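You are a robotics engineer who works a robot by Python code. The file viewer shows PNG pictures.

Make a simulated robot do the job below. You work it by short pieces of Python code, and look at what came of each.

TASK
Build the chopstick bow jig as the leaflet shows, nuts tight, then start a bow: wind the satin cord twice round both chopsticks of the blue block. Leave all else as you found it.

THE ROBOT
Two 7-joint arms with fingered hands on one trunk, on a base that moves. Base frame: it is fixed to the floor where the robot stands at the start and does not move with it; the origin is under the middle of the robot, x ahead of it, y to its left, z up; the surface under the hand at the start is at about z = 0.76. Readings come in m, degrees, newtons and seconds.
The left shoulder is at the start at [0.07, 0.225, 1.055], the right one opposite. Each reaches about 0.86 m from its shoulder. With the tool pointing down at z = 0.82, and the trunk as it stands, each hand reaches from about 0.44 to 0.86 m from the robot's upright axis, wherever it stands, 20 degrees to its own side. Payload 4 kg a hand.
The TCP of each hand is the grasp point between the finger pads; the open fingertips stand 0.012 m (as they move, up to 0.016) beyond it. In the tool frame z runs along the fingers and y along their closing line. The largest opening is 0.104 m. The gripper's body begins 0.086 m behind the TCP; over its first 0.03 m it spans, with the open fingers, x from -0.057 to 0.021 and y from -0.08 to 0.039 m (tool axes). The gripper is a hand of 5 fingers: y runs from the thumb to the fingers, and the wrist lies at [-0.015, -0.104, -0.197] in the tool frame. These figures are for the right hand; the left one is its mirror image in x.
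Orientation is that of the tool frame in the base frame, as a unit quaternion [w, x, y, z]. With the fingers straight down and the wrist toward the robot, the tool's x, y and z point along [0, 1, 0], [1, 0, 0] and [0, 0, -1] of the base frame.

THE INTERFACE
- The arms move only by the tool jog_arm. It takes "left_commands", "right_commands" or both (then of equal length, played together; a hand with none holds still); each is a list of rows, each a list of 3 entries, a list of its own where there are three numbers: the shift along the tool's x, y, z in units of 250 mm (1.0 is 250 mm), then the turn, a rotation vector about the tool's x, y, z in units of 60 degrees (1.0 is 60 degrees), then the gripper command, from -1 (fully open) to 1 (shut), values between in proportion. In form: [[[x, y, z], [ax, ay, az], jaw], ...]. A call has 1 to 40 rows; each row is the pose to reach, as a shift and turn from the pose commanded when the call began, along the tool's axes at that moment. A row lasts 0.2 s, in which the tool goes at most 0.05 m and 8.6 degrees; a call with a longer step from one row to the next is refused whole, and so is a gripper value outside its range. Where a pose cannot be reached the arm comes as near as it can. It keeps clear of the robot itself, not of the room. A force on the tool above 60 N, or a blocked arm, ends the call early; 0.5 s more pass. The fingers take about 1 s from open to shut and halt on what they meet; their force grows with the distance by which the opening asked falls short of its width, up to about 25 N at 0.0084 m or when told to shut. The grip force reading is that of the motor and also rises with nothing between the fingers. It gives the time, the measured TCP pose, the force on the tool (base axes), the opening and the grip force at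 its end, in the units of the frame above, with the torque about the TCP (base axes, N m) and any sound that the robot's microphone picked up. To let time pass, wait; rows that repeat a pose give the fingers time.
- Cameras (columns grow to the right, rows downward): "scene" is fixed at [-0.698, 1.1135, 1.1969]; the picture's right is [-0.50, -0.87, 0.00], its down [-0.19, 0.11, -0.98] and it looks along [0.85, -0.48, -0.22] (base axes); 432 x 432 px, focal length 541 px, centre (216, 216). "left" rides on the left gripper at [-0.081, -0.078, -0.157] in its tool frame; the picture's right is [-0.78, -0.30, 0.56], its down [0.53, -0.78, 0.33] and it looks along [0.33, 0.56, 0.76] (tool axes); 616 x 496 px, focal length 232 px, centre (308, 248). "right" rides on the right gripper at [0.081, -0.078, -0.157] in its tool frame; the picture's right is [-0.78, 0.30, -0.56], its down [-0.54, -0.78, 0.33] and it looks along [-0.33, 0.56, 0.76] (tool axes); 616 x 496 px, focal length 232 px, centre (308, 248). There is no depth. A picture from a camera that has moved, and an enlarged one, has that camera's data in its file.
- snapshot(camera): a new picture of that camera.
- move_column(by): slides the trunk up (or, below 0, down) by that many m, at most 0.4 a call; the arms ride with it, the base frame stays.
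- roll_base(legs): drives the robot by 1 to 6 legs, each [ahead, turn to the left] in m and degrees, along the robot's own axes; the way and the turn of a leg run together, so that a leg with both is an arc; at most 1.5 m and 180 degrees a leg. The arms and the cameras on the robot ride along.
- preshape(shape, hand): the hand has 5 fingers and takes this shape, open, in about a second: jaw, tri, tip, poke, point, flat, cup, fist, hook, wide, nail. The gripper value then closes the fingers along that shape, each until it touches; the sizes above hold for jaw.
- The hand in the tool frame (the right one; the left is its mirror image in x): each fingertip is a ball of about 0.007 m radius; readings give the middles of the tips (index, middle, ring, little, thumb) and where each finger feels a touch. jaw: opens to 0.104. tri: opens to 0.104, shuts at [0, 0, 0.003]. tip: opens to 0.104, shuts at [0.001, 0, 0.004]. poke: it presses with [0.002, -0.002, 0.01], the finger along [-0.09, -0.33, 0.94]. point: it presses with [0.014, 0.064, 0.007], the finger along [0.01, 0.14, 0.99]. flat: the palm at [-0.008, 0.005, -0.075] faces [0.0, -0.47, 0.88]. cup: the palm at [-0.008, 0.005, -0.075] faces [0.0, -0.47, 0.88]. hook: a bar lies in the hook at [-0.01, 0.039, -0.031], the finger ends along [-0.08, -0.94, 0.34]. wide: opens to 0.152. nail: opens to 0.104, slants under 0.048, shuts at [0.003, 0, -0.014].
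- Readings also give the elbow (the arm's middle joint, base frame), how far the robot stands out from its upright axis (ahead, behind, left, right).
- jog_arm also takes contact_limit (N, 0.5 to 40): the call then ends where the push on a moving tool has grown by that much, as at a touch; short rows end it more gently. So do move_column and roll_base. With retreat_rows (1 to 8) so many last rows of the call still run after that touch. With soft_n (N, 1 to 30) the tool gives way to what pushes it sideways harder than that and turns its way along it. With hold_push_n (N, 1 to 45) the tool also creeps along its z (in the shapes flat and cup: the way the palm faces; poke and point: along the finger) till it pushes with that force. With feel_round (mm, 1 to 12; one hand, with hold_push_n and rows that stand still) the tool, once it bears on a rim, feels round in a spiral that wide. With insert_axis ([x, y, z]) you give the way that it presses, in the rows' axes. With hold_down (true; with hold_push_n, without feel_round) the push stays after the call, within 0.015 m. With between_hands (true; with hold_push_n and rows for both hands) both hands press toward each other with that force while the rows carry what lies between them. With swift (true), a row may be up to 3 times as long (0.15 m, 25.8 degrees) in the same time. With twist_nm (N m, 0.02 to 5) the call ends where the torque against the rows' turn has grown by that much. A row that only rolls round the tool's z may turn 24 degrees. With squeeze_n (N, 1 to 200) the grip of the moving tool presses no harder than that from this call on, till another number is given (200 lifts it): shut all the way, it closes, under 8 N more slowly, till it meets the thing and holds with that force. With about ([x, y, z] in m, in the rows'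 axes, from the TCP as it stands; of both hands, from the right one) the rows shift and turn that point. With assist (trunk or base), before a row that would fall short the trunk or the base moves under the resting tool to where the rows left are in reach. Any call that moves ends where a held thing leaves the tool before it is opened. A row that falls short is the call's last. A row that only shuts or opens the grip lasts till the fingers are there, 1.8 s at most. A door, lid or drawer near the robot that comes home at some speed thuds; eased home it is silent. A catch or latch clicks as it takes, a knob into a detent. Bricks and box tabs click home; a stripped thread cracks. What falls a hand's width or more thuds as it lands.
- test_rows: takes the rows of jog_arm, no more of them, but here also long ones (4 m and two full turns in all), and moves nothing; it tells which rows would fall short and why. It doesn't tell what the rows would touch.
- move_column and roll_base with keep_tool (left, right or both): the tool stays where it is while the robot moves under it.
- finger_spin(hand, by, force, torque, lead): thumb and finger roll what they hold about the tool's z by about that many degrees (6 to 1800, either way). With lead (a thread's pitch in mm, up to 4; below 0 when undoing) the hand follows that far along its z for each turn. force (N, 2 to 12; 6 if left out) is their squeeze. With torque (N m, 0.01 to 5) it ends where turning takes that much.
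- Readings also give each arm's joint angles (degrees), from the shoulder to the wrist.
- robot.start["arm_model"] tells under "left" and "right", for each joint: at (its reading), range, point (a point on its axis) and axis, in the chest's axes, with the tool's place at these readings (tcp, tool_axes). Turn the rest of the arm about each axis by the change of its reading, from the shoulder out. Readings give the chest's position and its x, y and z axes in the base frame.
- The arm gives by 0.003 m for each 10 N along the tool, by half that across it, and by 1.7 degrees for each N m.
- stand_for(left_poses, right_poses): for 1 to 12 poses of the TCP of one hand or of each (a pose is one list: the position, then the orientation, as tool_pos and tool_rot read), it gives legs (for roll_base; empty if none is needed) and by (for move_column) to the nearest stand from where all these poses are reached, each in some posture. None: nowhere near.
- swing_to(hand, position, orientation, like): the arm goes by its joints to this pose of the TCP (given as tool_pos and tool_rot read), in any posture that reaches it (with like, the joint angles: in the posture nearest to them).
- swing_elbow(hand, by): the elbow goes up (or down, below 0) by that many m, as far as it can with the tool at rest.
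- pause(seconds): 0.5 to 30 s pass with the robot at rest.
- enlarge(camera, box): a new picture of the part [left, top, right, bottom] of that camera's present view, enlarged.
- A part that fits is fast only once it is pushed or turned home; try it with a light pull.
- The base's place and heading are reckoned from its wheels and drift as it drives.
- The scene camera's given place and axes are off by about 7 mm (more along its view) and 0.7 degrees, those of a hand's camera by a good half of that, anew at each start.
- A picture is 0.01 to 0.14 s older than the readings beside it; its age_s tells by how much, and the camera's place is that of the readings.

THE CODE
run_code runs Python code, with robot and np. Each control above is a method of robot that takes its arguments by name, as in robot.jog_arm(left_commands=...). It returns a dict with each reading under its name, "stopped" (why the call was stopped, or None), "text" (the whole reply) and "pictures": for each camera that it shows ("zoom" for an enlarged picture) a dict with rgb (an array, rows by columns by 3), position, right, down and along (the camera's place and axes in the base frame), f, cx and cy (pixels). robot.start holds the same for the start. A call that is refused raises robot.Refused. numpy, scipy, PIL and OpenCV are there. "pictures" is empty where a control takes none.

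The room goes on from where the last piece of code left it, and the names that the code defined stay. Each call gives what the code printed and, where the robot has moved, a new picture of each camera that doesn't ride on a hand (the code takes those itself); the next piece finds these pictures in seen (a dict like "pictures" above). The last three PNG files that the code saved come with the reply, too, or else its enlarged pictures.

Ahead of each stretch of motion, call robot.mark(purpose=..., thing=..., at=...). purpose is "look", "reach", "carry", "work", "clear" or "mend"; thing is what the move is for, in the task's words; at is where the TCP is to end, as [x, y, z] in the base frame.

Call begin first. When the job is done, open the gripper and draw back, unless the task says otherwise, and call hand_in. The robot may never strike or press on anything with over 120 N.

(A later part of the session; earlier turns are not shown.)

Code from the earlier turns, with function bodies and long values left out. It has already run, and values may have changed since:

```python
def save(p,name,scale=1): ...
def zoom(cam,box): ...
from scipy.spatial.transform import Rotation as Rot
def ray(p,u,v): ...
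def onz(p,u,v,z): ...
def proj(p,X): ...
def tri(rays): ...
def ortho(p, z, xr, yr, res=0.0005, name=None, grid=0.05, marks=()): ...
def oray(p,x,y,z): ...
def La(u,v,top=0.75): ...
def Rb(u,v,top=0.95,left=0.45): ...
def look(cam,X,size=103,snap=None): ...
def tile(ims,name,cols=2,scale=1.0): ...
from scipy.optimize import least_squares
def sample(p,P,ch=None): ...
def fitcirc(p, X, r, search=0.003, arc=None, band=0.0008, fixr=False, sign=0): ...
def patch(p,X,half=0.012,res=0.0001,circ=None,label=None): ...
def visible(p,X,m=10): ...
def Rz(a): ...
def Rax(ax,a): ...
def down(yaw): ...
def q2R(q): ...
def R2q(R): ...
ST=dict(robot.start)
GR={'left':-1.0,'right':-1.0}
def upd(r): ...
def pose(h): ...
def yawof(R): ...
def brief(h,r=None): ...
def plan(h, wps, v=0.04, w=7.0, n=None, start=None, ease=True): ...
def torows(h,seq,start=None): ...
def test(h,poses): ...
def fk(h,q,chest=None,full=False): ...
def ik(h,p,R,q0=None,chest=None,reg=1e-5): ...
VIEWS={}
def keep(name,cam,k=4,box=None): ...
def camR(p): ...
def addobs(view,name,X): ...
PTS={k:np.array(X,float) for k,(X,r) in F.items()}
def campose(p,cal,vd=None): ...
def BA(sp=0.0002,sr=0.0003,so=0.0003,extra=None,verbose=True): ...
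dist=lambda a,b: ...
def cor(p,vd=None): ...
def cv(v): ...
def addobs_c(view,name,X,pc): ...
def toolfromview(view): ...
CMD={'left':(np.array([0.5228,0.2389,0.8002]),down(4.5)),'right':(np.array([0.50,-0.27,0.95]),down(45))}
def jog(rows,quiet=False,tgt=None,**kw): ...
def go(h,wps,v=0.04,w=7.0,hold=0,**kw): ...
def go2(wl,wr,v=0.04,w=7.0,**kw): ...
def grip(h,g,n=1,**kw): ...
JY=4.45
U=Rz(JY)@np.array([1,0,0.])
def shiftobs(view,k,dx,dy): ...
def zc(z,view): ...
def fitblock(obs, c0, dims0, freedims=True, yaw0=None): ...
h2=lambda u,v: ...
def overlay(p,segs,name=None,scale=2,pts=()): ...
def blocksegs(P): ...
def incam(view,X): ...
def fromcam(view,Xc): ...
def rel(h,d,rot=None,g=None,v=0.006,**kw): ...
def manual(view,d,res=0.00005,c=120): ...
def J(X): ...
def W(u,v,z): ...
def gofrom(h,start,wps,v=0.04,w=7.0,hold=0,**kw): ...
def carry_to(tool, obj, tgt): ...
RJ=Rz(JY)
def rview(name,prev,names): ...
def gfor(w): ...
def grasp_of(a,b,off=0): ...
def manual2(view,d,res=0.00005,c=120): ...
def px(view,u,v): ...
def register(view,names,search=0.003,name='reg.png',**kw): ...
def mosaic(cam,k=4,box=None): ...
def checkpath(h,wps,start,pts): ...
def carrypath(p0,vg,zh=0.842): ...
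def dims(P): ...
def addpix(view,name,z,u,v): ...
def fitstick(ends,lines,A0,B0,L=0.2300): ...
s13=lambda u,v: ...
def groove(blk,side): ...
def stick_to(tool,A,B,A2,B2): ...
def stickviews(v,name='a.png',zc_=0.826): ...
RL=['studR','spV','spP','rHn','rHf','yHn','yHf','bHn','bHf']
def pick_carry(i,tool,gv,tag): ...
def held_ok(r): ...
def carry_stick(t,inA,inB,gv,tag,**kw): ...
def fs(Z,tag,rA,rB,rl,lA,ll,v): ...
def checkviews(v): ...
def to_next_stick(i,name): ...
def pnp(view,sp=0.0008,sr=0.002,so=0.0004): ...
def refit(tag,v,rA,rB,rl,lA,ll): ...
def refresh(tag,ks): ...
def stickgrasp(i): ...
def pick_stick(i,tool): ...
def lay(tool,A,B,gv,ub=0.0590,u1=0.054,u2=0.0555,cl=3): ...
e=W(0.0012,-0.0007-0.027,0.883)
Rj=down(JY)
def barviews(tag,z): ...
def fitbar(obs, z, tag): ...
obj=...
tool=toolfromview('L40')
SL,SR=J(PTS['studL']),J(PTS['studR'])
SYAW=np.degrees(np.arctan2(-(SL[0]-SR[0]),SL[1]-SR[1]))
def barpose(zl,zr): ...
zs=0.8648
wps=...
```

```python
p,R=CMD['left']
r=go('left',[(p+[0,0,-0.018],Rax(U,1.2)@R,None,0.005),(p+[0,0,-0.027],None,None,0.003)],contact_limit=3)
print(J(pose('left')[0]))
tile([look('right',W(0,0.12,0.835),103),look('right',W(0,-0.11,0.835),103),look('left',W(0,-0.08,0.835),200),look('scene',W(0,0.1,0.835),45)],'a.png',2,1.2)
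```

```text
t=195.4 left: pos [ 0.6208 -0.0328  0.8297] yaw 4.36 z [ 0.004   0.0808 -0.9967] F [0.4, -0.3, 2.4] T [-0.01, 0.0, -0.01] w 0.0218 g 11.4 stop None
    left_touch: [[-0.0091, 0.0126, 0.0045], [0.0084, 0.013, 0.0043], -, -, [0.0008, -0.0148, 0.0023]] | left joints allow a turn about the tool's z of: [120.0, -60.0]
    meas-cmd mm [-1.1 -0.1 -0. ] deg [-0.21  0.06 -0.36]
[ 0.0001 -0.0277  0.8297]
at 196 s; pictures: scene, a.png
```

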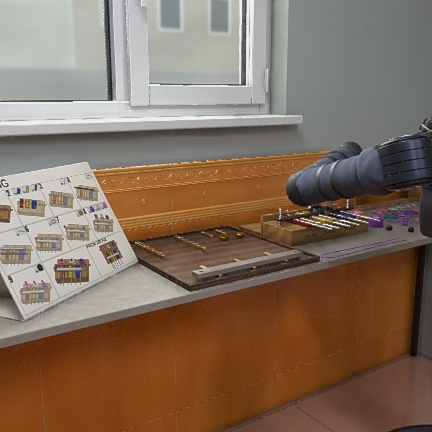

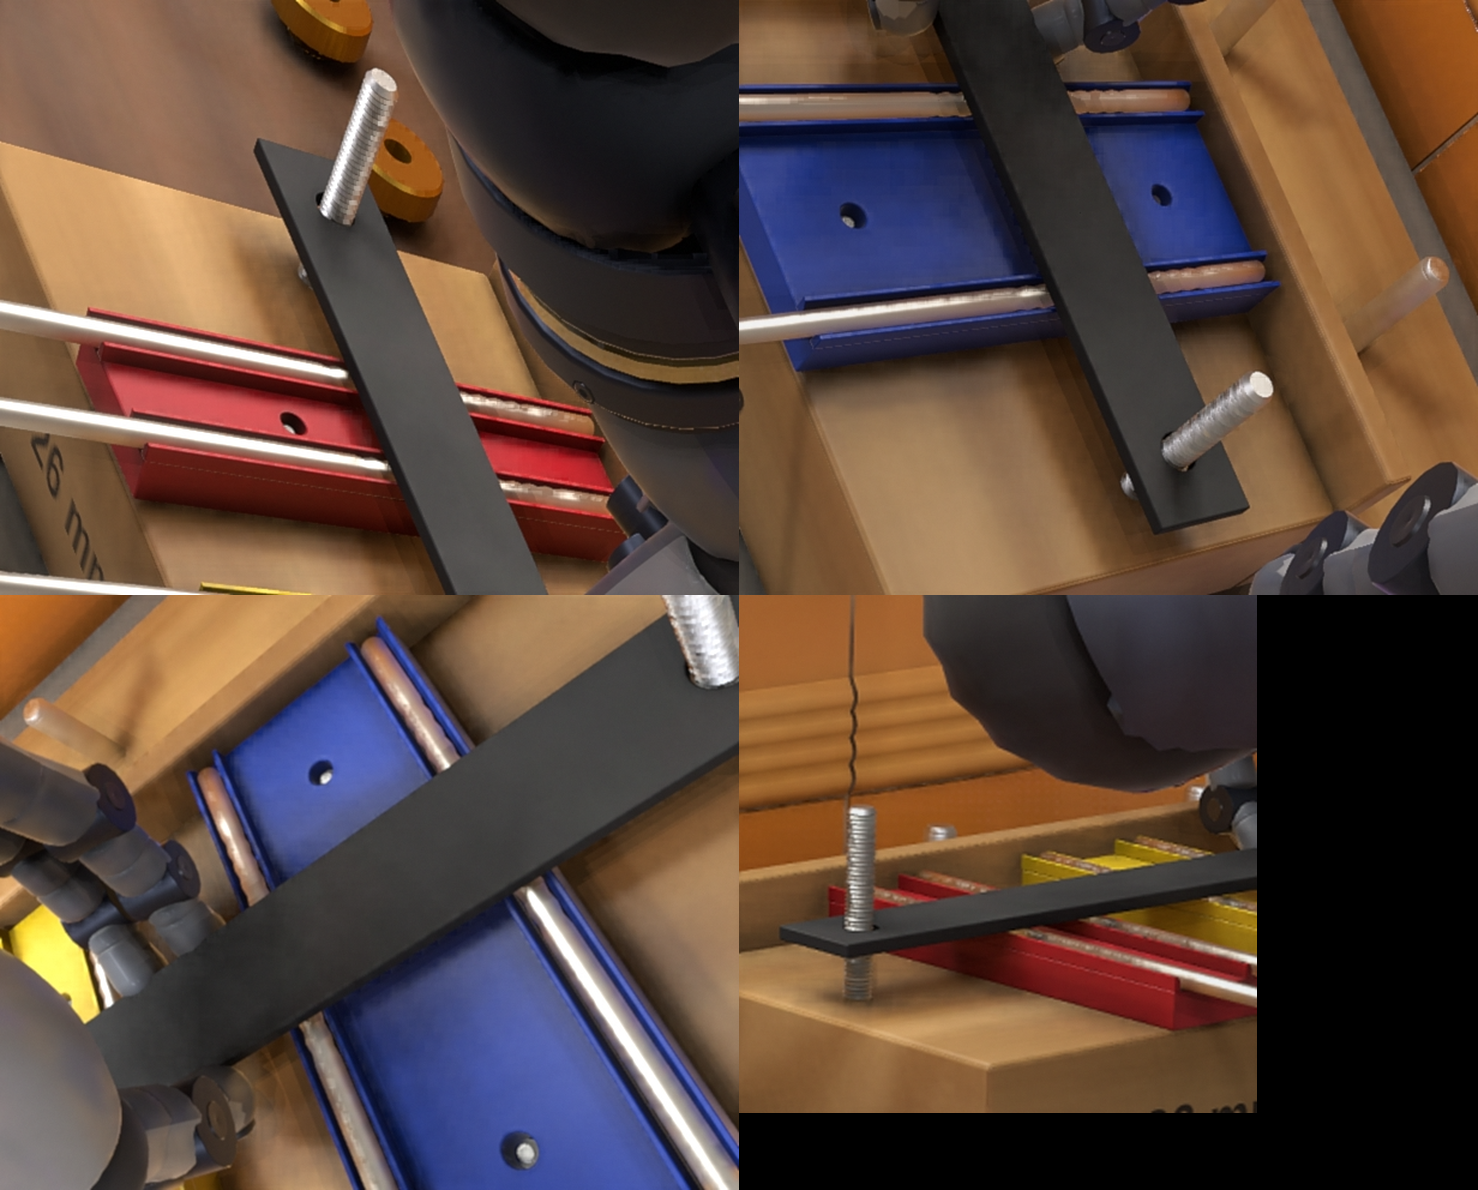

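```python
p0,R0_=pose('left')
robot.mark(purpose='clear',thing='rubber strip',at=(p0+[0,0,0.04]).tolist())
grip('left',gfor(0.038),quiet=True)
gb_,yb=grasp_of('barL','barR',0.0); Rb_=down(yb); tg=gb_+Rb_[:,1]*0.001; tg[2]=0.789; print(tg,yb)
robot.mark(purpose='reach',thing='metal bar',at=tg.tolist())
r=gofrom('left',(p0,R0_),[(p0+[0,0,0.03],None,None,0.018),(p0+[-0.04,0.07,0.065],Rb_,gfor(0.042)),([0.44,0.32,0.88],Rb_),([tg[0],tg[1],0.845],Rb_),([tg[0],tg[1],0.814],None,None,0.02)],hold=1)
keep('L41','left'); register('L41',['barR','barL','nutR','nutL','washR','washL'])
tool=toolfromview('L41'); print(tool[0],ST['left_joint angles'])
ortho(cv('L41'),0.7904,(0.34,0.47),(0.21,0.56),0.0003,'a.png',grid=0.01,marks=[tg,PTS['barL'],PTS['barR']])
```

```text
[0.4048 0.384  0.789 ] 4.370954310058503
t=201.2 left: pos [0.4019 0.3829 0.8132] yaw 4.46 z [ 0.0029 -0.0027 -1.    ] F [0.3, -0.1, 0.1] T [0.05, -0.04, 0.0] w 0.0432 g 0.1 stop None
    left joints allow a turn about the tool's z of: [220.0, -110.0]
    meas-cmd mm [-1.4  0.1 -2.1] deg [-0.36 -0.11 -0.28]
L41 vd [ 0.65 -1.01  0.02 -0.55 -0.51 -1.2 ] res {'barR': 0.5, 'barL': 0.6, 'nutR': 0.4, 'nutL': 0.5, 'washR': 0.1, 'washL': 0.2}
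[0.4027 0.3826 0.8156] [43.2, 100.9, -59.2, 134.6, 52.6, -48.6, 57.6]
at 201 s; pictures: scene, reg.png, a.png
```

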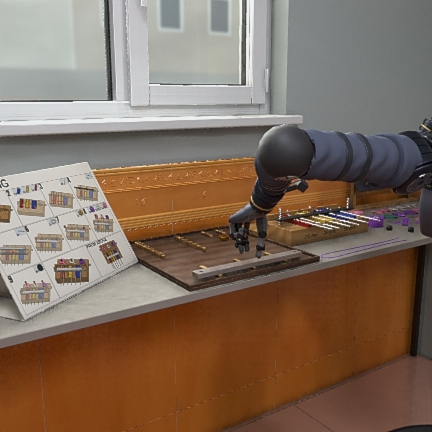

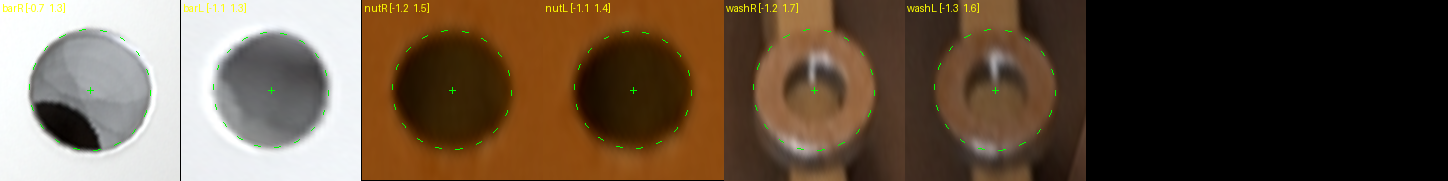

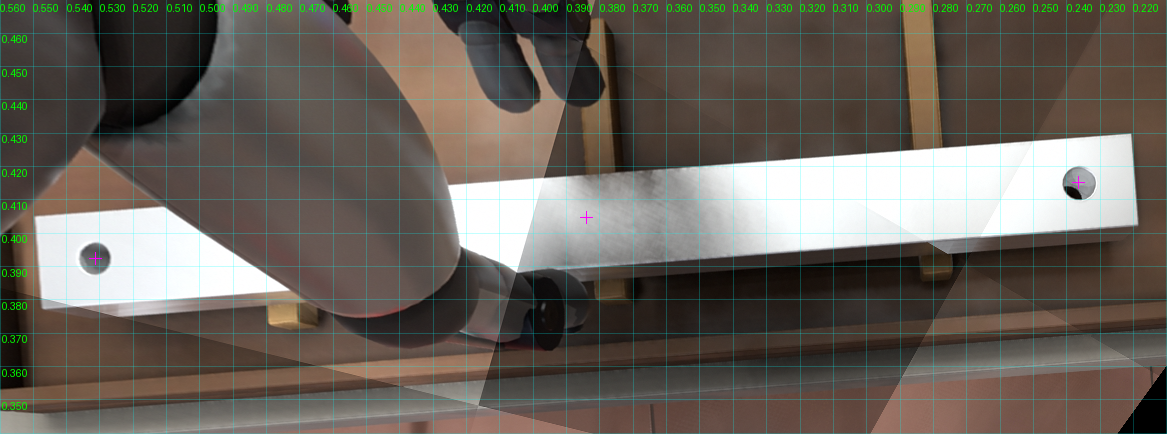

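```python
robot.mark(purpose='reach',thing='metal bar',at=[float(a) for a in tg])
r=gofrom('left',tool,[(tg+[0,0,0.014],Rb_,None,0.007),(tg,Rb_,None,0.005)],contact_limit=3)
if not r['stopped']:
    r=grip('left',1.0,n=2,squeeze_n=20)
    print(r.get('left_touch'), r.get('left_fingertips'))
keep('L42','left'); save(VIEWS['L42']['rgb'][::2,::2],'a.png') if False else None
p=robot.snapshot(camera='left')['pictures']['left']
from PIL import Image
Image.fromarray(p['rgb']).resize((1232,992)).save('a.png')
```

```text
t=202.8 left: pos [0.4059 0.3835 0.7874] yaw 4.46 z [ 0.0029 -0.0027 -1.    ] F [-0.5, 0.4, 2.1] T [-0.01, -0.07, -0.02] w 0.0435 g 0.0 stop None
    left_touch: [-, [0.0045, 0.0274, 0.0115], -, -, -] | left joints allow a turn about the tool's z of: [20.0, -110.0]
    meas-cmd mm [ 0.5 -0.8 -1.3] deg [-0.38 -0.24 -0.17]
t=204.7 left: pos [0.4057 0.3833 0.787 ] yaw 4.46 z [ 0.0029 -0.0027 -1.    ] F [-0.7, 0.3, 1.4] T [-0.02, -0.04, 0.01] w 0.0209 g 19.9 stop None
    left_mean force: [0.17, 0.04, 1.37] | left_touch: [[-0.009, 0.0128, 0.0039], [0.0088, 0.0125, 0.0041], -, -, [0.0, -0.0148, 0.0031]] | right_mean force: [-0.19, -0.04, 0.23] | left joints allow a turn about the tool's z of: [20.0, -110.0]
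    meas-cmd mm [ 0.3 -1.  -1.7] deg [-0.38 -0.24 -0.17]
[[-0.009, 0.0128, 0.0039], [0.0088, 0.0125, 0.0041], None, None, [0.0, -0.0148, 0.0031]] [[-0.0082, 0.0174, 0.004], [0.0106, 0.0168, 0.0048], [0.0255, -0.0071, -0.0619], [0.0357, -0.0079, -0.0665], [-0.0003, -0.0197, 0.0028]]
at 205 s; pictures: scene, a.png
```

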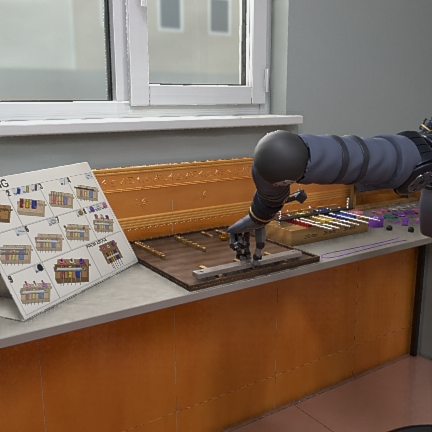

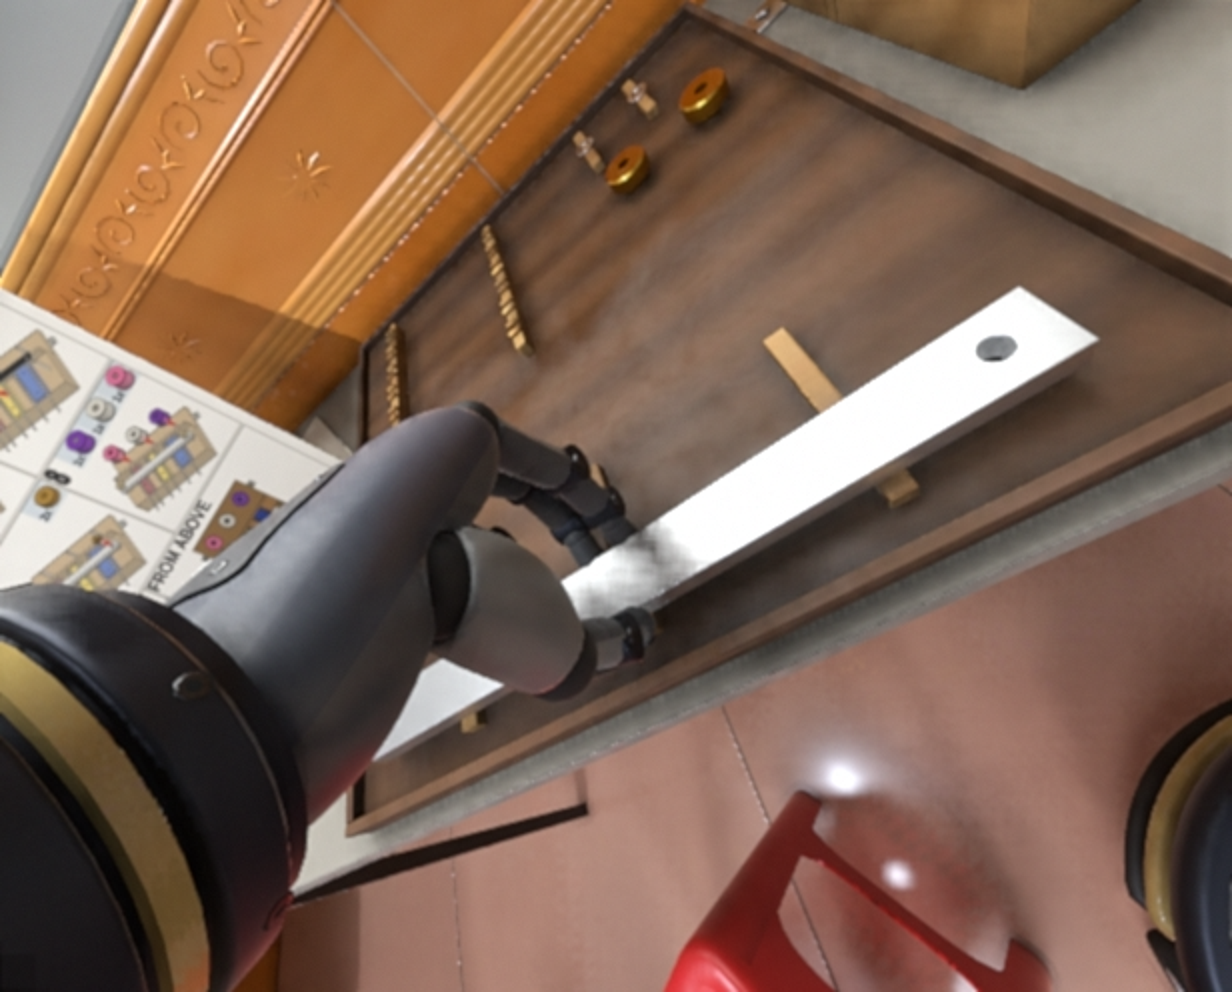

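```python
print(PTS['barL'],PTS['barR'])
hov=W(0.001,-0.0007,0.889)
robot.mark(purpose='carry',thing='metal bar',at=[float(a) for a in W(0.001,-0.0007,0.842)])
p0,R0=CMD['left']
r=go('left',[(p0+[0,0,0.02],None,None,0.008),(p0+[0.005,-0.005,0.075],None,None,0.02),(np.array([0.46,0.31,0.905]),None,None,0.03),(W(-0.02,0.05,0.905),down(JY),None,0.035),(hov,down(JY),None,0.015)])
print(r.get('left_touch'))
barviews('43',0.893)
p=robot.snapshot(camera='right')['pictures']['right']
Image.fromarray(p['rgb']).resize((1232,992)).save('b.png')
```

```text
[0.3925 0.5315 0.7905] [0.4151 0.2364 0.7905]
t=209.6 left: pos [ 0.6199 -0.0056  0.8878] yaw 4.46 z [ 0.0015 -0.0014 -1.    ] F [-0.8, 0.4, -1.6] T [-0.02, -0.05, -0.02] w 0.0203 g 19.7 stop None
    left_touch: [[-0.0094, 0.0125, 0.0042], [0.009, 0.0132, 0.004], -, -, [0.0009, -0.0151, 0.0025]] | left joints allow a turn about the tool's z of: [120.0, -80.0]
    meas-cmd mm [ 0.3  0.2 -1.2] deg [-0.08 -0.08  0.01]
[[-0.0094, 0.0125, 0.0042], [0.009, 0.0132, 0.004], None, None, [0.0009, -0.0151, 0.0025]]
R43 vd [-0.79 -0.41  0.17 -1.03 -0.04 -0.32] res {'spV': 0.3, 'spP': 0.8, 'rHn': 0.8, 'yHn': 0.1, 'yHf': 0.3, 'bHn': 1.0, 'bHf': 0.2}
L43 vd [-0.21  0.04  0.73 -0.02 -0.89  0.5 ] res {'spP': 0.4, 'rHn': 0.4, 'yHn': 0.3, 'bHn': 0.5}
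at 210 s; pictures: scene, c.png, a.png, b.png
```

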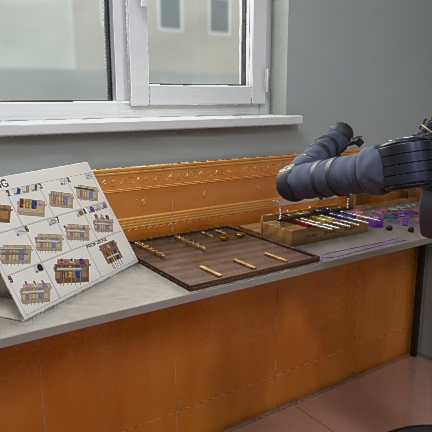

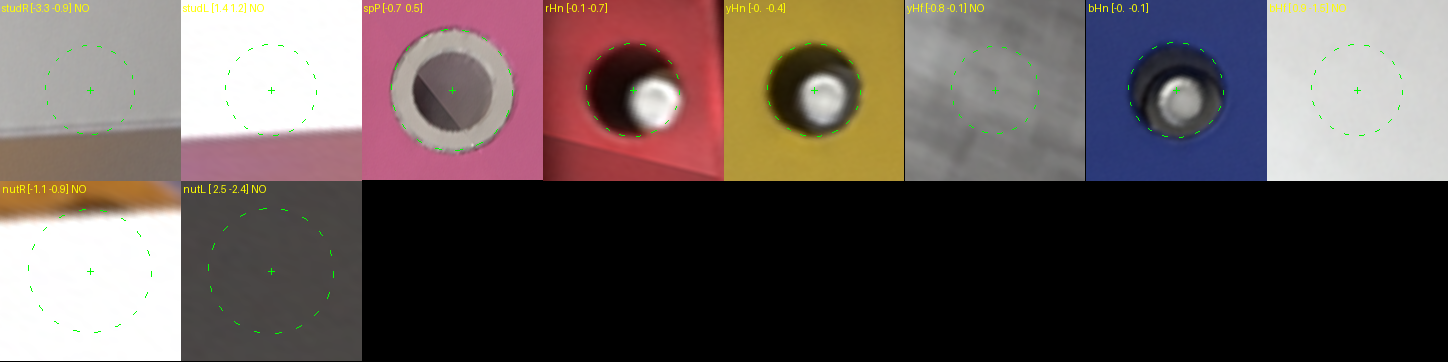

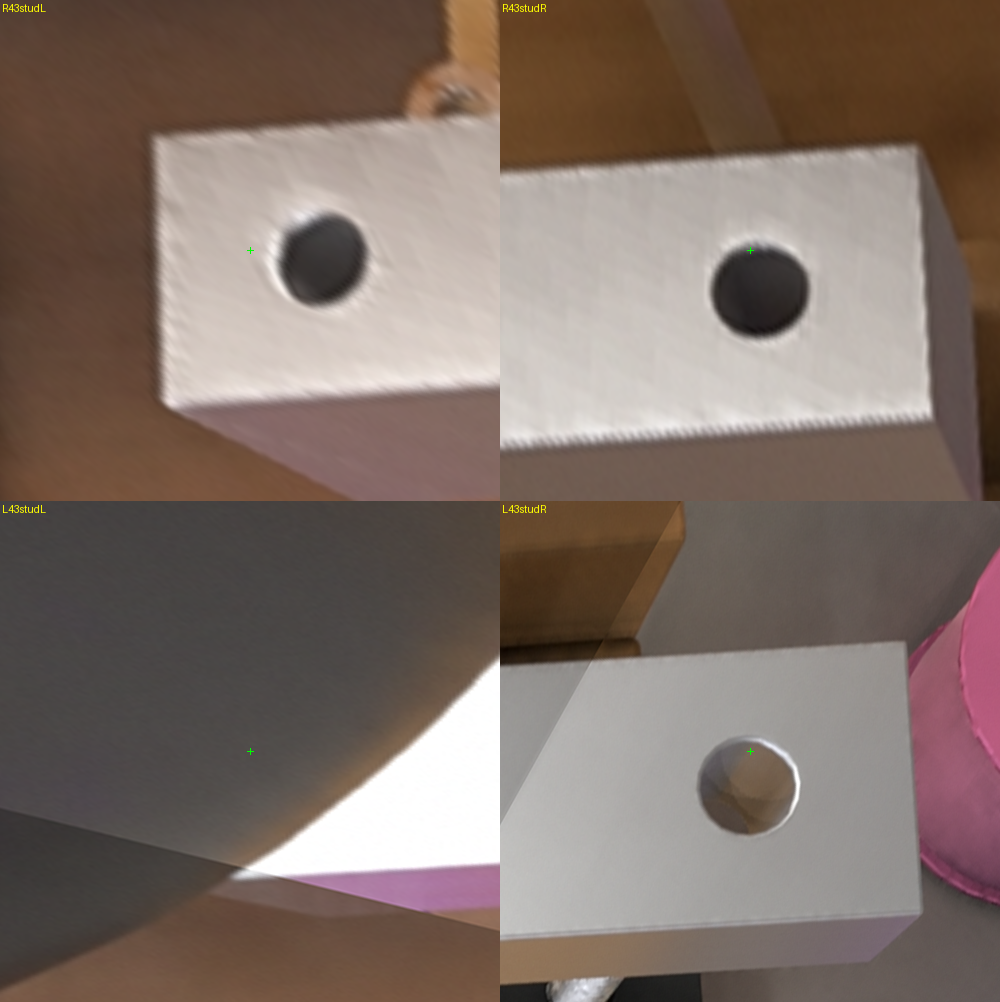

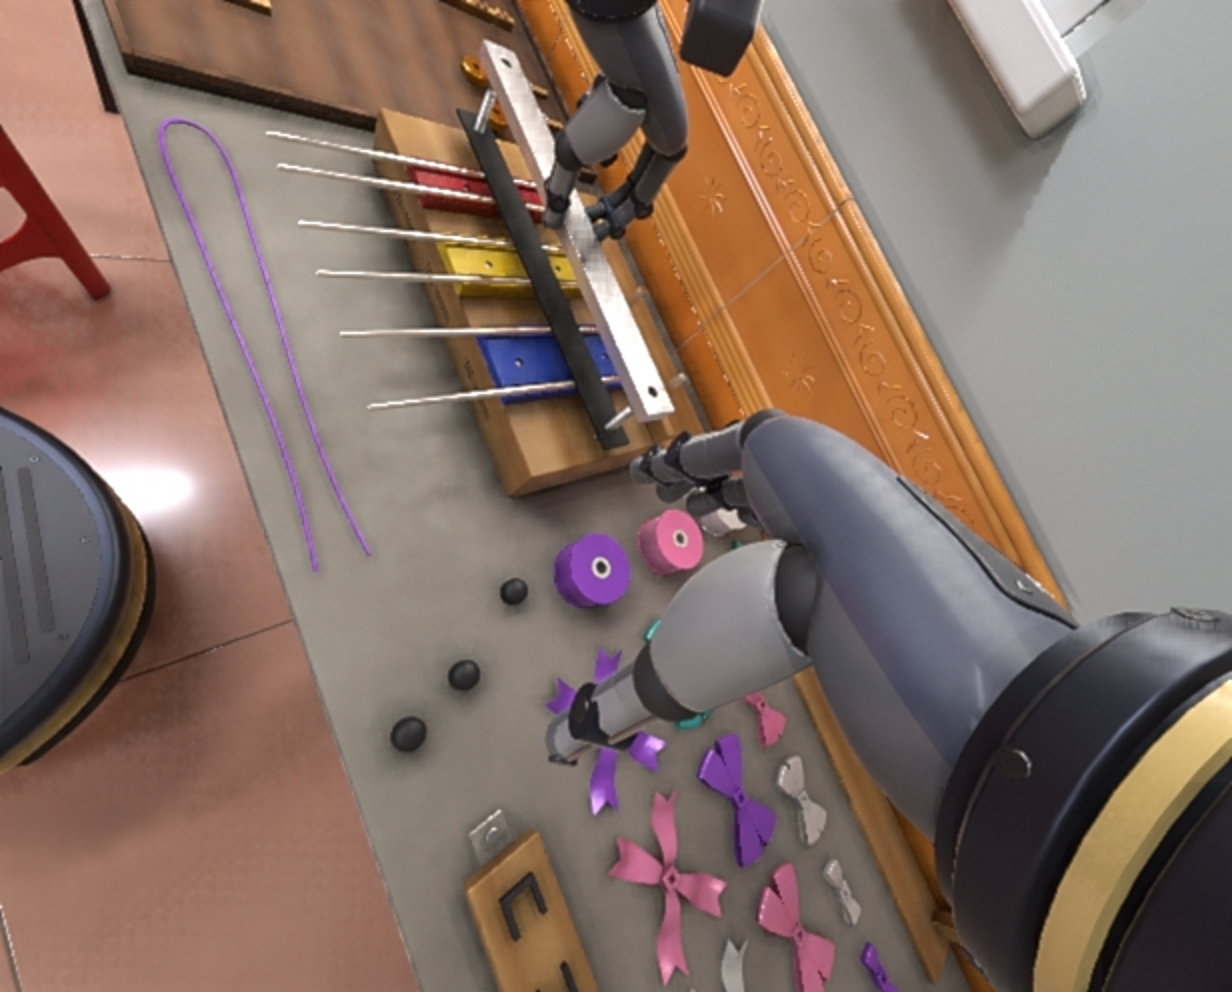

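```python
obs=[('R','studL',(322,259),(1,0,'h')),('R','studL',(155,135),(1,1,'c')),('R','studL',(162,404),(1,-1,'c')),
('R','studR',(260,290),(-1,0,'h')),('R','studR',(418,146),(-1,1,'c')),('R','studR',(432,415),(-1,-1,'c')),
('L','studR',(249,286),(-1,0,'h')),('L','studR',(406,142),(-1,1,'c')),('L','studR',(421,413),(-1,-1,'c'))]
obj=fitbar(obs,0.893,'43')
tool=toolfromview('L43'); print(tool[0],yawof(tool[1]),pose('left')[0],obj[0],J(obj[0]), SL,SR,SYAW)
print('bar in tool',tool[1].T@(obj[0]-tool[0]))
```

```text
rot [-0.48  0.47 -1.24] dims [0.1646 0.0137] res [0.3 0.3 0.7 1.1 0.6 1.1 0.2 0.8 1.1]
studL [ 3.01 -0.22 24.49]
studR [-3.01 -0.16 27.06]
[ 0.6201 -0.0069  0.8889] 4.480735237824805 [ 0.6199 -0.0056  0.8878] [ 0.619  -0.006   0.8905] [ 0.0004 -0.0009  0.8905] [0.0005 0.1473 0.8648] [ 0.0002 -0.1487  0.8647] -0.07259106690987352
bar in tool [ 0.001  -0.0011 -0.0016]
at 210 s; pictures: none, as the robot has not moved
```

```python
t1=carry_to(tool,obj,barpose(0.880,0.880))
r=gofrom('left',tool,[(t1[0],t1[1],None,0.005)],hold=1)
barviews('44',0.880)
```

```text
t=210.9 left: pos [ 0.6189 -0.0055  0.876 ] yaw 5.51 z [ 0.0039  0.0073 -1.    ] F [0.2, -0.2, -3.1] T [0.0, -0.03, -0.01] w 0.0202 g 20.2 stop None
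    left_touch: [[-0.0076, 0.0121, 0.0038], [0.0084, 0.0121, 0.0034], -, -, [0.0001, -0.0162, 0.0022]] | left joints allow a turn about the tool's z of: [130.0, -80.0]
    meas-cmd mm [-0.7  0.1 -2.5] deg [-0.11  0.21 -0.1 ]
R44 vd [-0.59 -0.17  0.09 -1.19  0.05  0.1 ] res {'spV': 0.6, 'spP': 0.3, 'rHn': 0.6, 'yHn': 0.2, 'yHf': 0.2, 'bHn': 1.4}
L44 vd [ 0.26  0.26 -0.28 -0.38 -1.83 -0.09] res {'spP': 0.7, 'rHn': 1.0, 'yHn': 0.2, 'bHn': 1.0}
at 211 s; pictures: scene, reg.png, c.png, a.png
```

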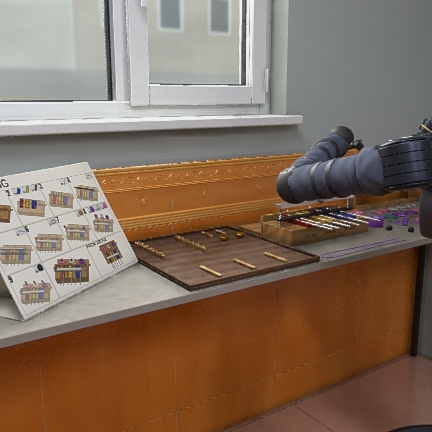

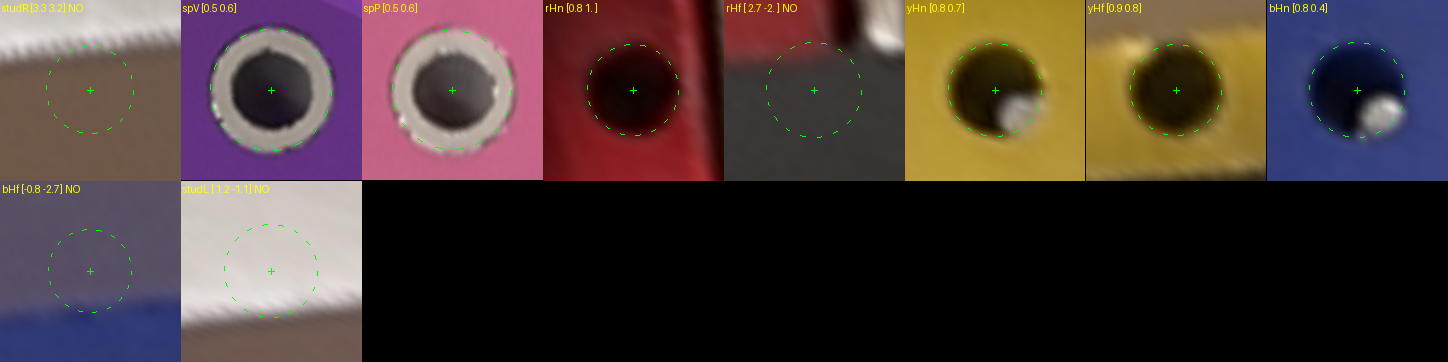

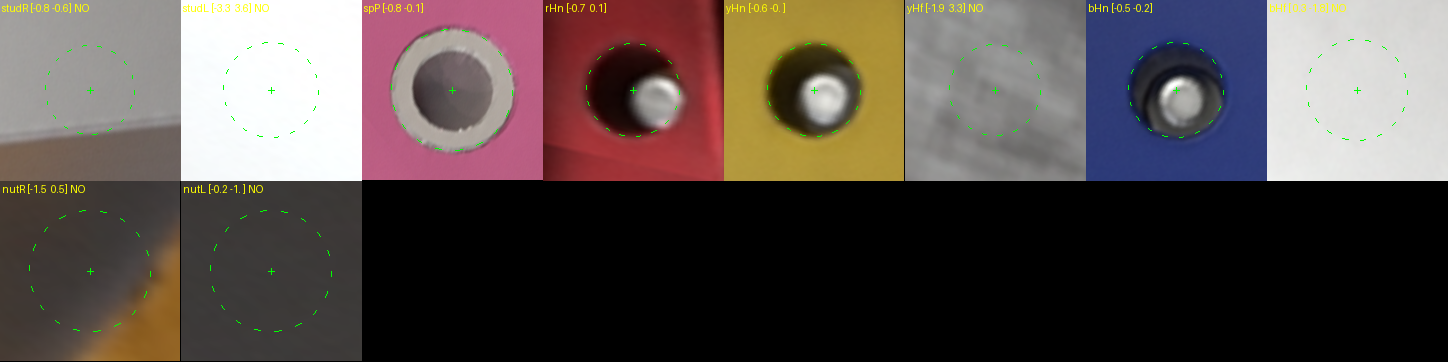

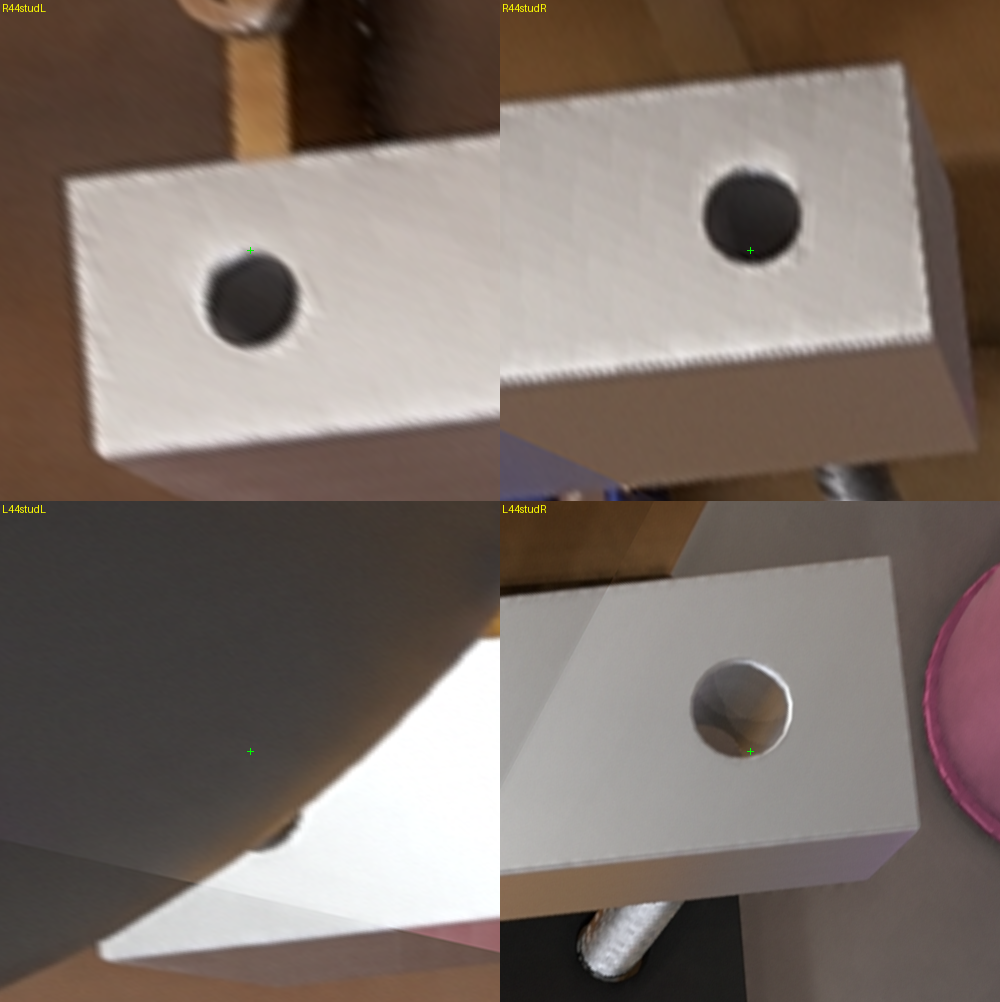

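```python
obs=[('R','studL',(252,300),(1,0,'h')),('R','studL',(67,180),(1,1,'c')),('R','studL',(100,457),(1,-1,'c')),
('R','studR',(252,217),(-1,0,'h')),('R','studR',(402,63),(-1,1,'c')),('R','studR',(432,333),(-1,-1,'c')),
('L','studR',(242,208),(-1,0,'h')),('L','studR',(389,57),(-1,1,'c')),('L','studR',(419,327),(-1,-1,'c')),('L','studL',(101,458),(1,-1,'c'))]
obj=fitbar(obs,0.880,'44')
tool=toolfromview('L44'); print(tool[0],yawof(tool[1]),pose('left')[0],obj[0],J(obj[0]))
print('bar in tool',tool[1].T@(obj[0]-tool[0]))
print(ST['left_fingertips'])
barviews('45',0.880)
print(ST['time_s'])
```

```text
rot [0.31 0.03 1.91] dims [0.1645 0.0137] res [0.4 0.4 0.4 0.5 0.2 0.4 0.7 0.5 0.3 0.2]
studL [-5.41 -0.18 15.53]
studR [ 4.84 -0.02 13.99]
[ 0.6204 -0.0064  0.8781] 5.501703131807619 [ 0.6189 -0.0055  0.876 ] [ 0.6187 -0.0059  0.8795] [ 0.0001 -0.0008  0.8795]
bar in tool [ 0.0007 -0.0016 -0.0014]
[[-0.0068, 0.0169, 0.0034], [0.0084, 0.0164, 0.0043], [0.0254, -0.0046, -0.0659], [0.0376, -0.0062, -0.0695], [0.0, -0.0205, 0.0033]]
R45 vd [-0.6  -0.15  0.09 -1.22  0.04  0.08] res {'spV': 0.6, 'spP': 0.3, 'rHn': 0.7, 'yHn': 0.2, 'yHf': 0.2, 'bHn': 1.5}
L45 vd [ 0.25  0.28 -0.3  -0.42 -1.9  -0.11] res {'spP': 0.8, 'rHn': 1.0, 'yHn': 0.1, 'bHn': 1.1}
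210.9
at 211 s; pictures: reg.png, c.png, a.png
```

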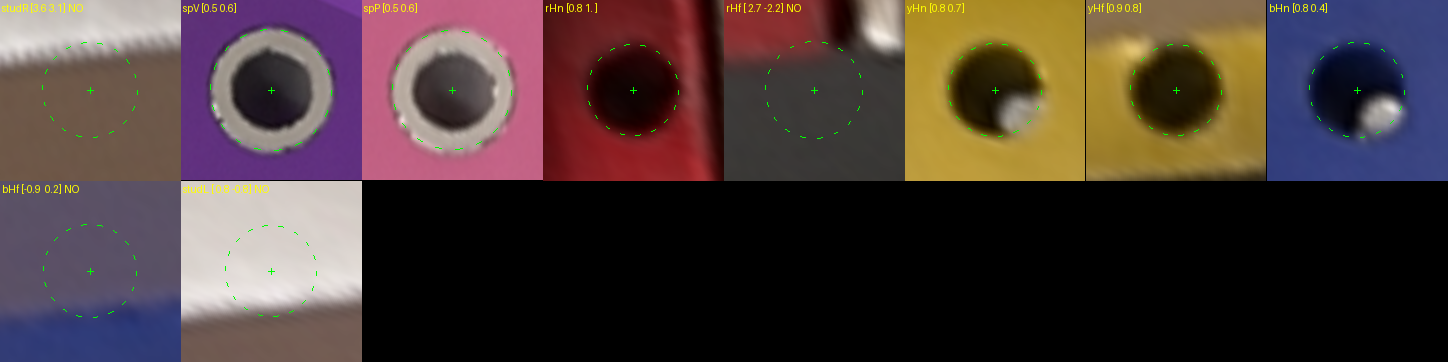

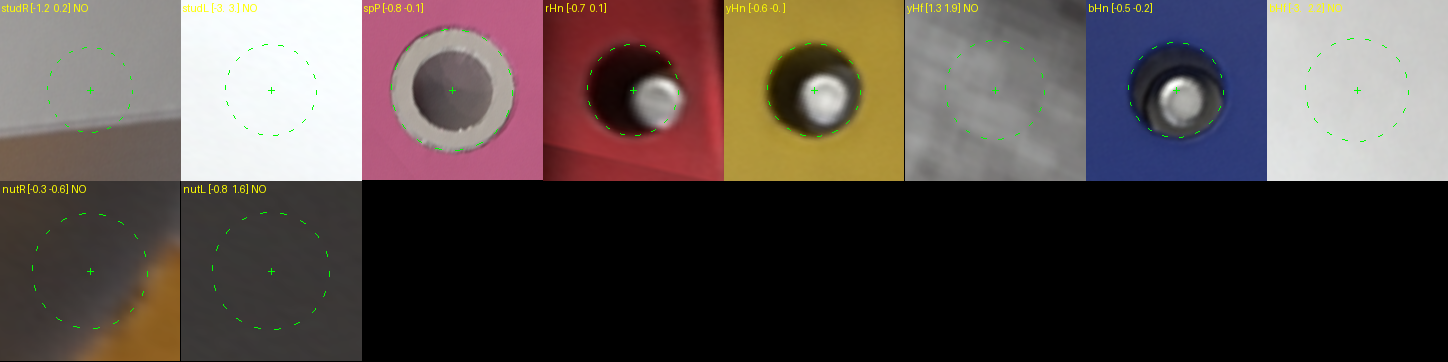

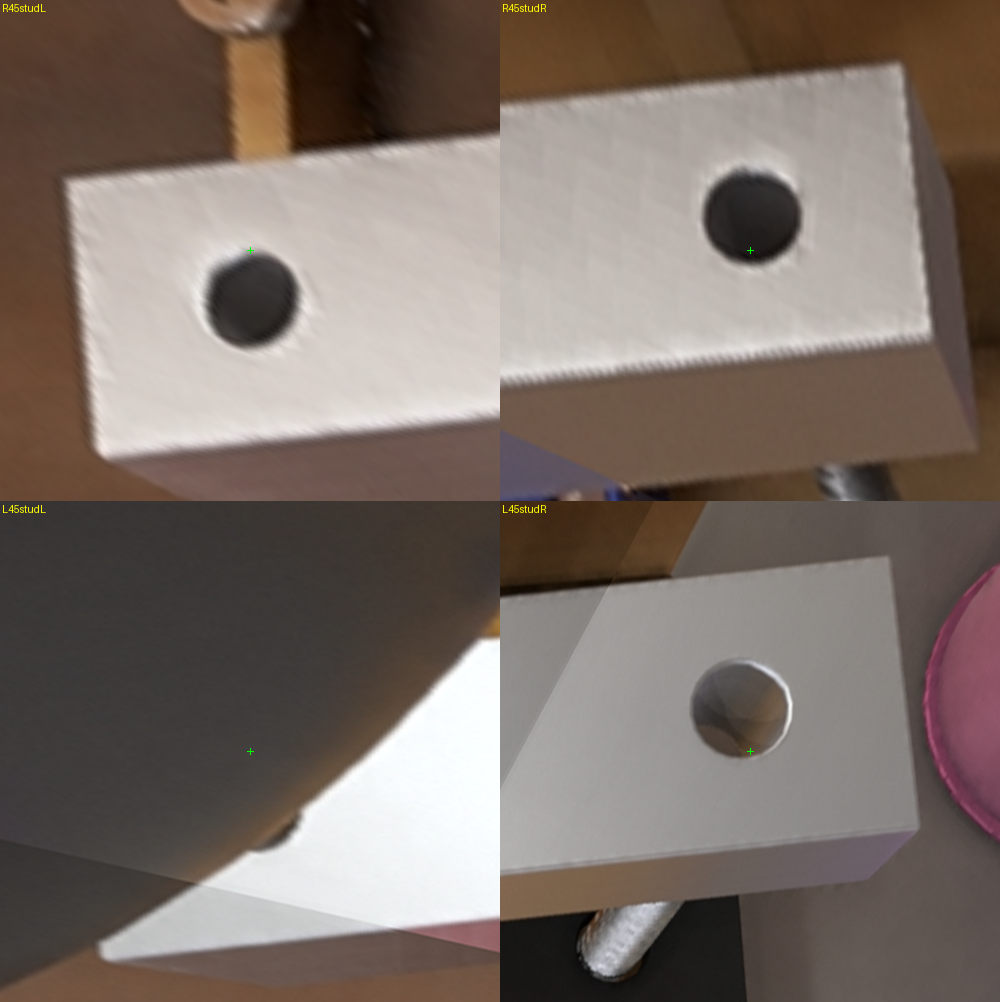

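```python
def smooth(h,start,end,n,g=None,hold=0,**kw):
    s=np.linspace(0,1,n+1)[1:]; s=10*s**3-15*s**4+6*s**5
    rv=Rot.from_matrix(end[1]@start[1].T).as_rotvec()
    seq=[(start[0]+(end[0]-start[0])*a,Rot.from_rotvec(rv*a).as_matrix()@start[1],GR[h] if g is None else g) for a in s]
    seq+=[seq[-1]]*hold
    return jog({h:torows(h,seq,start)},**kw)
t1=carry_to(tool,obj,barpose(0.8788,0.8788))
print(t1[0]-tool[0])
r=smooth('left',tool,t1,10)
barviews('46',0.879)
```

```text
[ 0.0003  0.0001 -0.0007]
t=213.1 left: pos [ 0.6188 -0.005   0.8764] yaw 3.49 z [ 0.0098  0.0045 -0.9999] F [0.4, -1.1, -2.8] T [0.01, -0.02, -0.01] w 0.0196 g 20.0 stop None
    left_touch: [[-0.0083, 0.0119, 0.0046], [0.0076, 0.0119, 0.0036], -, -, [0.0014, -0.0169, 0.0031]] | left joints allow a turn about the tool's z of: [130.0, -90.0]
    meas-cmd mm [-1.1  0.5 -1.4] deg [ 0.05 -0.07 -0.15]
R46 vd [-0.7  -0.22  0.16 -1.07  0.01  0.02] res {'spV': 0.4, 'spP': 0.4, 'rHn': 0.6, 'yHn': 0.3, 'bHn': 1.3}
L46 vd [ 0.04 -0.95 -0.12 -0.84 -0.83  4.33] res {'spP': 0.4, 'rHn': 0.5, 'yHn': 0.8, 'bHn': 0.1}
at 213 s; pictures: scene, reg.png, c.png, a.png
```

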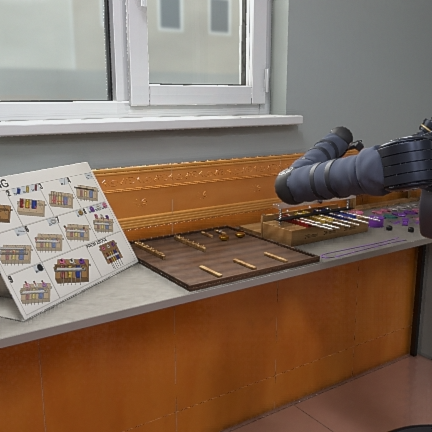

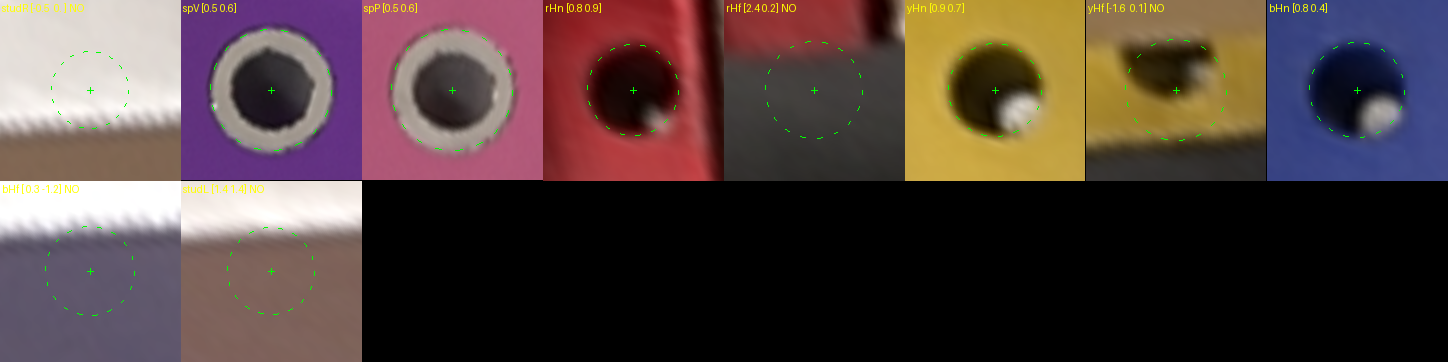

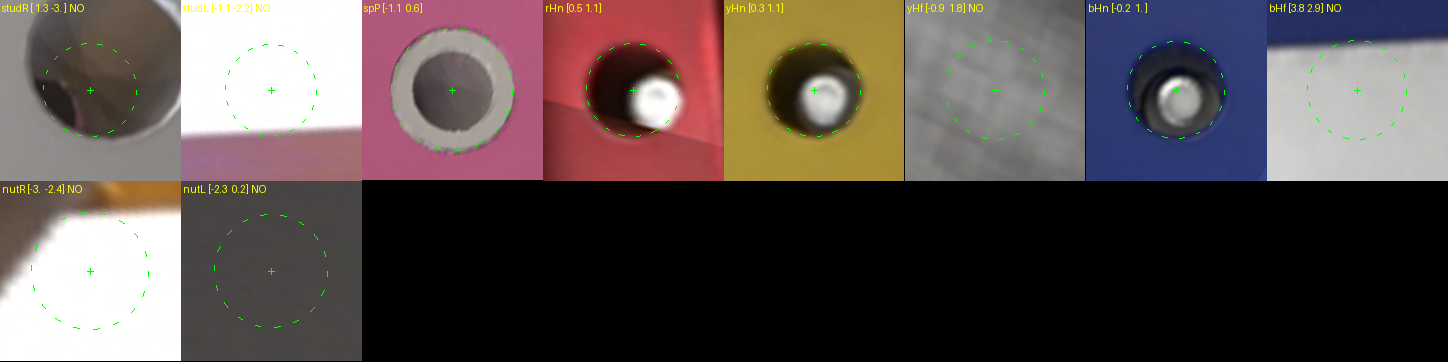

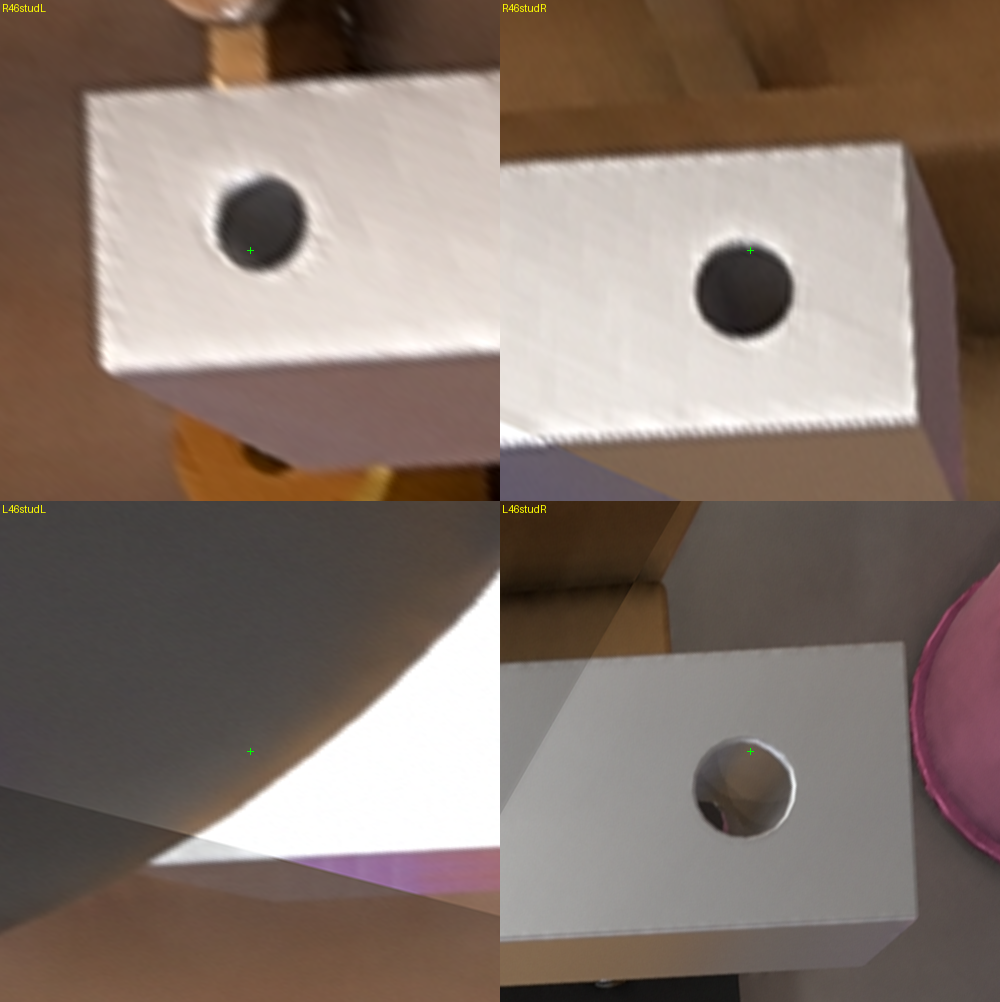

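```python
obs=[('R','studL',(261,222),(1,0,'h')),('R','studL',(86,95),(1,1,'c')),('R','studL',(103,370),(1,-1,'c')),
('R','studR',(245,290),(-1,0,'h')),('R','studR',(402,143),(-1,1,'c')),('R','studR',(416,419),(-1,-1,'c')),
('L','studR',(245,287),(-1,0,'h')),('L','studR',(403,142),(-1,1,'c')),('L','studR',(416,417),(-1,-1,'c'))]
obj=fitbar(obs,0.879,'46')
tool=toolfromview('L46'); print(tool[0],yawof(tool[1]),pose('left')[0],obj[0],J(obj[0]))
print('bar in tool',tool[1].T@(obj[0]-tool[0]))
r=upd(robot.pause(seconds=0.7)); print(r.get('left_touch'),r.get('left_fingertips'),r['left_width'],r['left_ft_force'])
barviews('47',0.879)
```

```text
rot [-0.2  -0.28 -1.53] dims [0.1645 0.0137] res [0.6 0.3 0.3 0.5 0.4 0.6 0.8 0.2 0.1]
studL [ 3.81  0.72 13.19]
studR [-3.74  0.82 14.24]
[ 0.6205 -0.0056  0.877 ] 3.683090254359921 [ 0.6188 -0.005   0.8764] [ 0.6189 -0.005   0.8784] [0.0004 0.0001 0.8784]
bar in tool [ 0.0007 -0.0015 -0.0015]
[[-0.0077, 0.012, 0.0045], [0.0077, 0.0125, 0.0044], None, None, [0.0014, -0.0162, 0.0028]] [[-0.0077, 0.0159, 0.0033], [0.0084, 0.0164, 0.0043], [0.0254, -0.0046, -0.0659], [0.0376, -0.0062, -0.0695], [0.0011, -0.019, 0.003]] 0.0196 [-0.9, -0.3, -2.9]
R47 vd [-0.69 -0.22  0.13 -0.87 -0.11 -0.05] res {'spV': 0.4, 'spP': 0.1, 'rHn': 0.8, 'yHn': 0.8, 'yHf': 11.6, 'bHn': 1.6}
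R47 vd [-0.68 -0.2   0.18 -1.08  0.02  0.25] res {'spV': 0.6, 'spP': 0.4, 'rHn': 0.5, 'yHn': 0.3, 'bHn': 1.2}
L47 vd [-0.44 -0.05 -0.35 -0.69 -0.14 -0.02] res {'spP': 0.3, 'rHn': 0.5, 'yHn': 0.7, 'bHn': 0.4}
at 214 s; pictures: scene, reg.png, c.png, a.png
```

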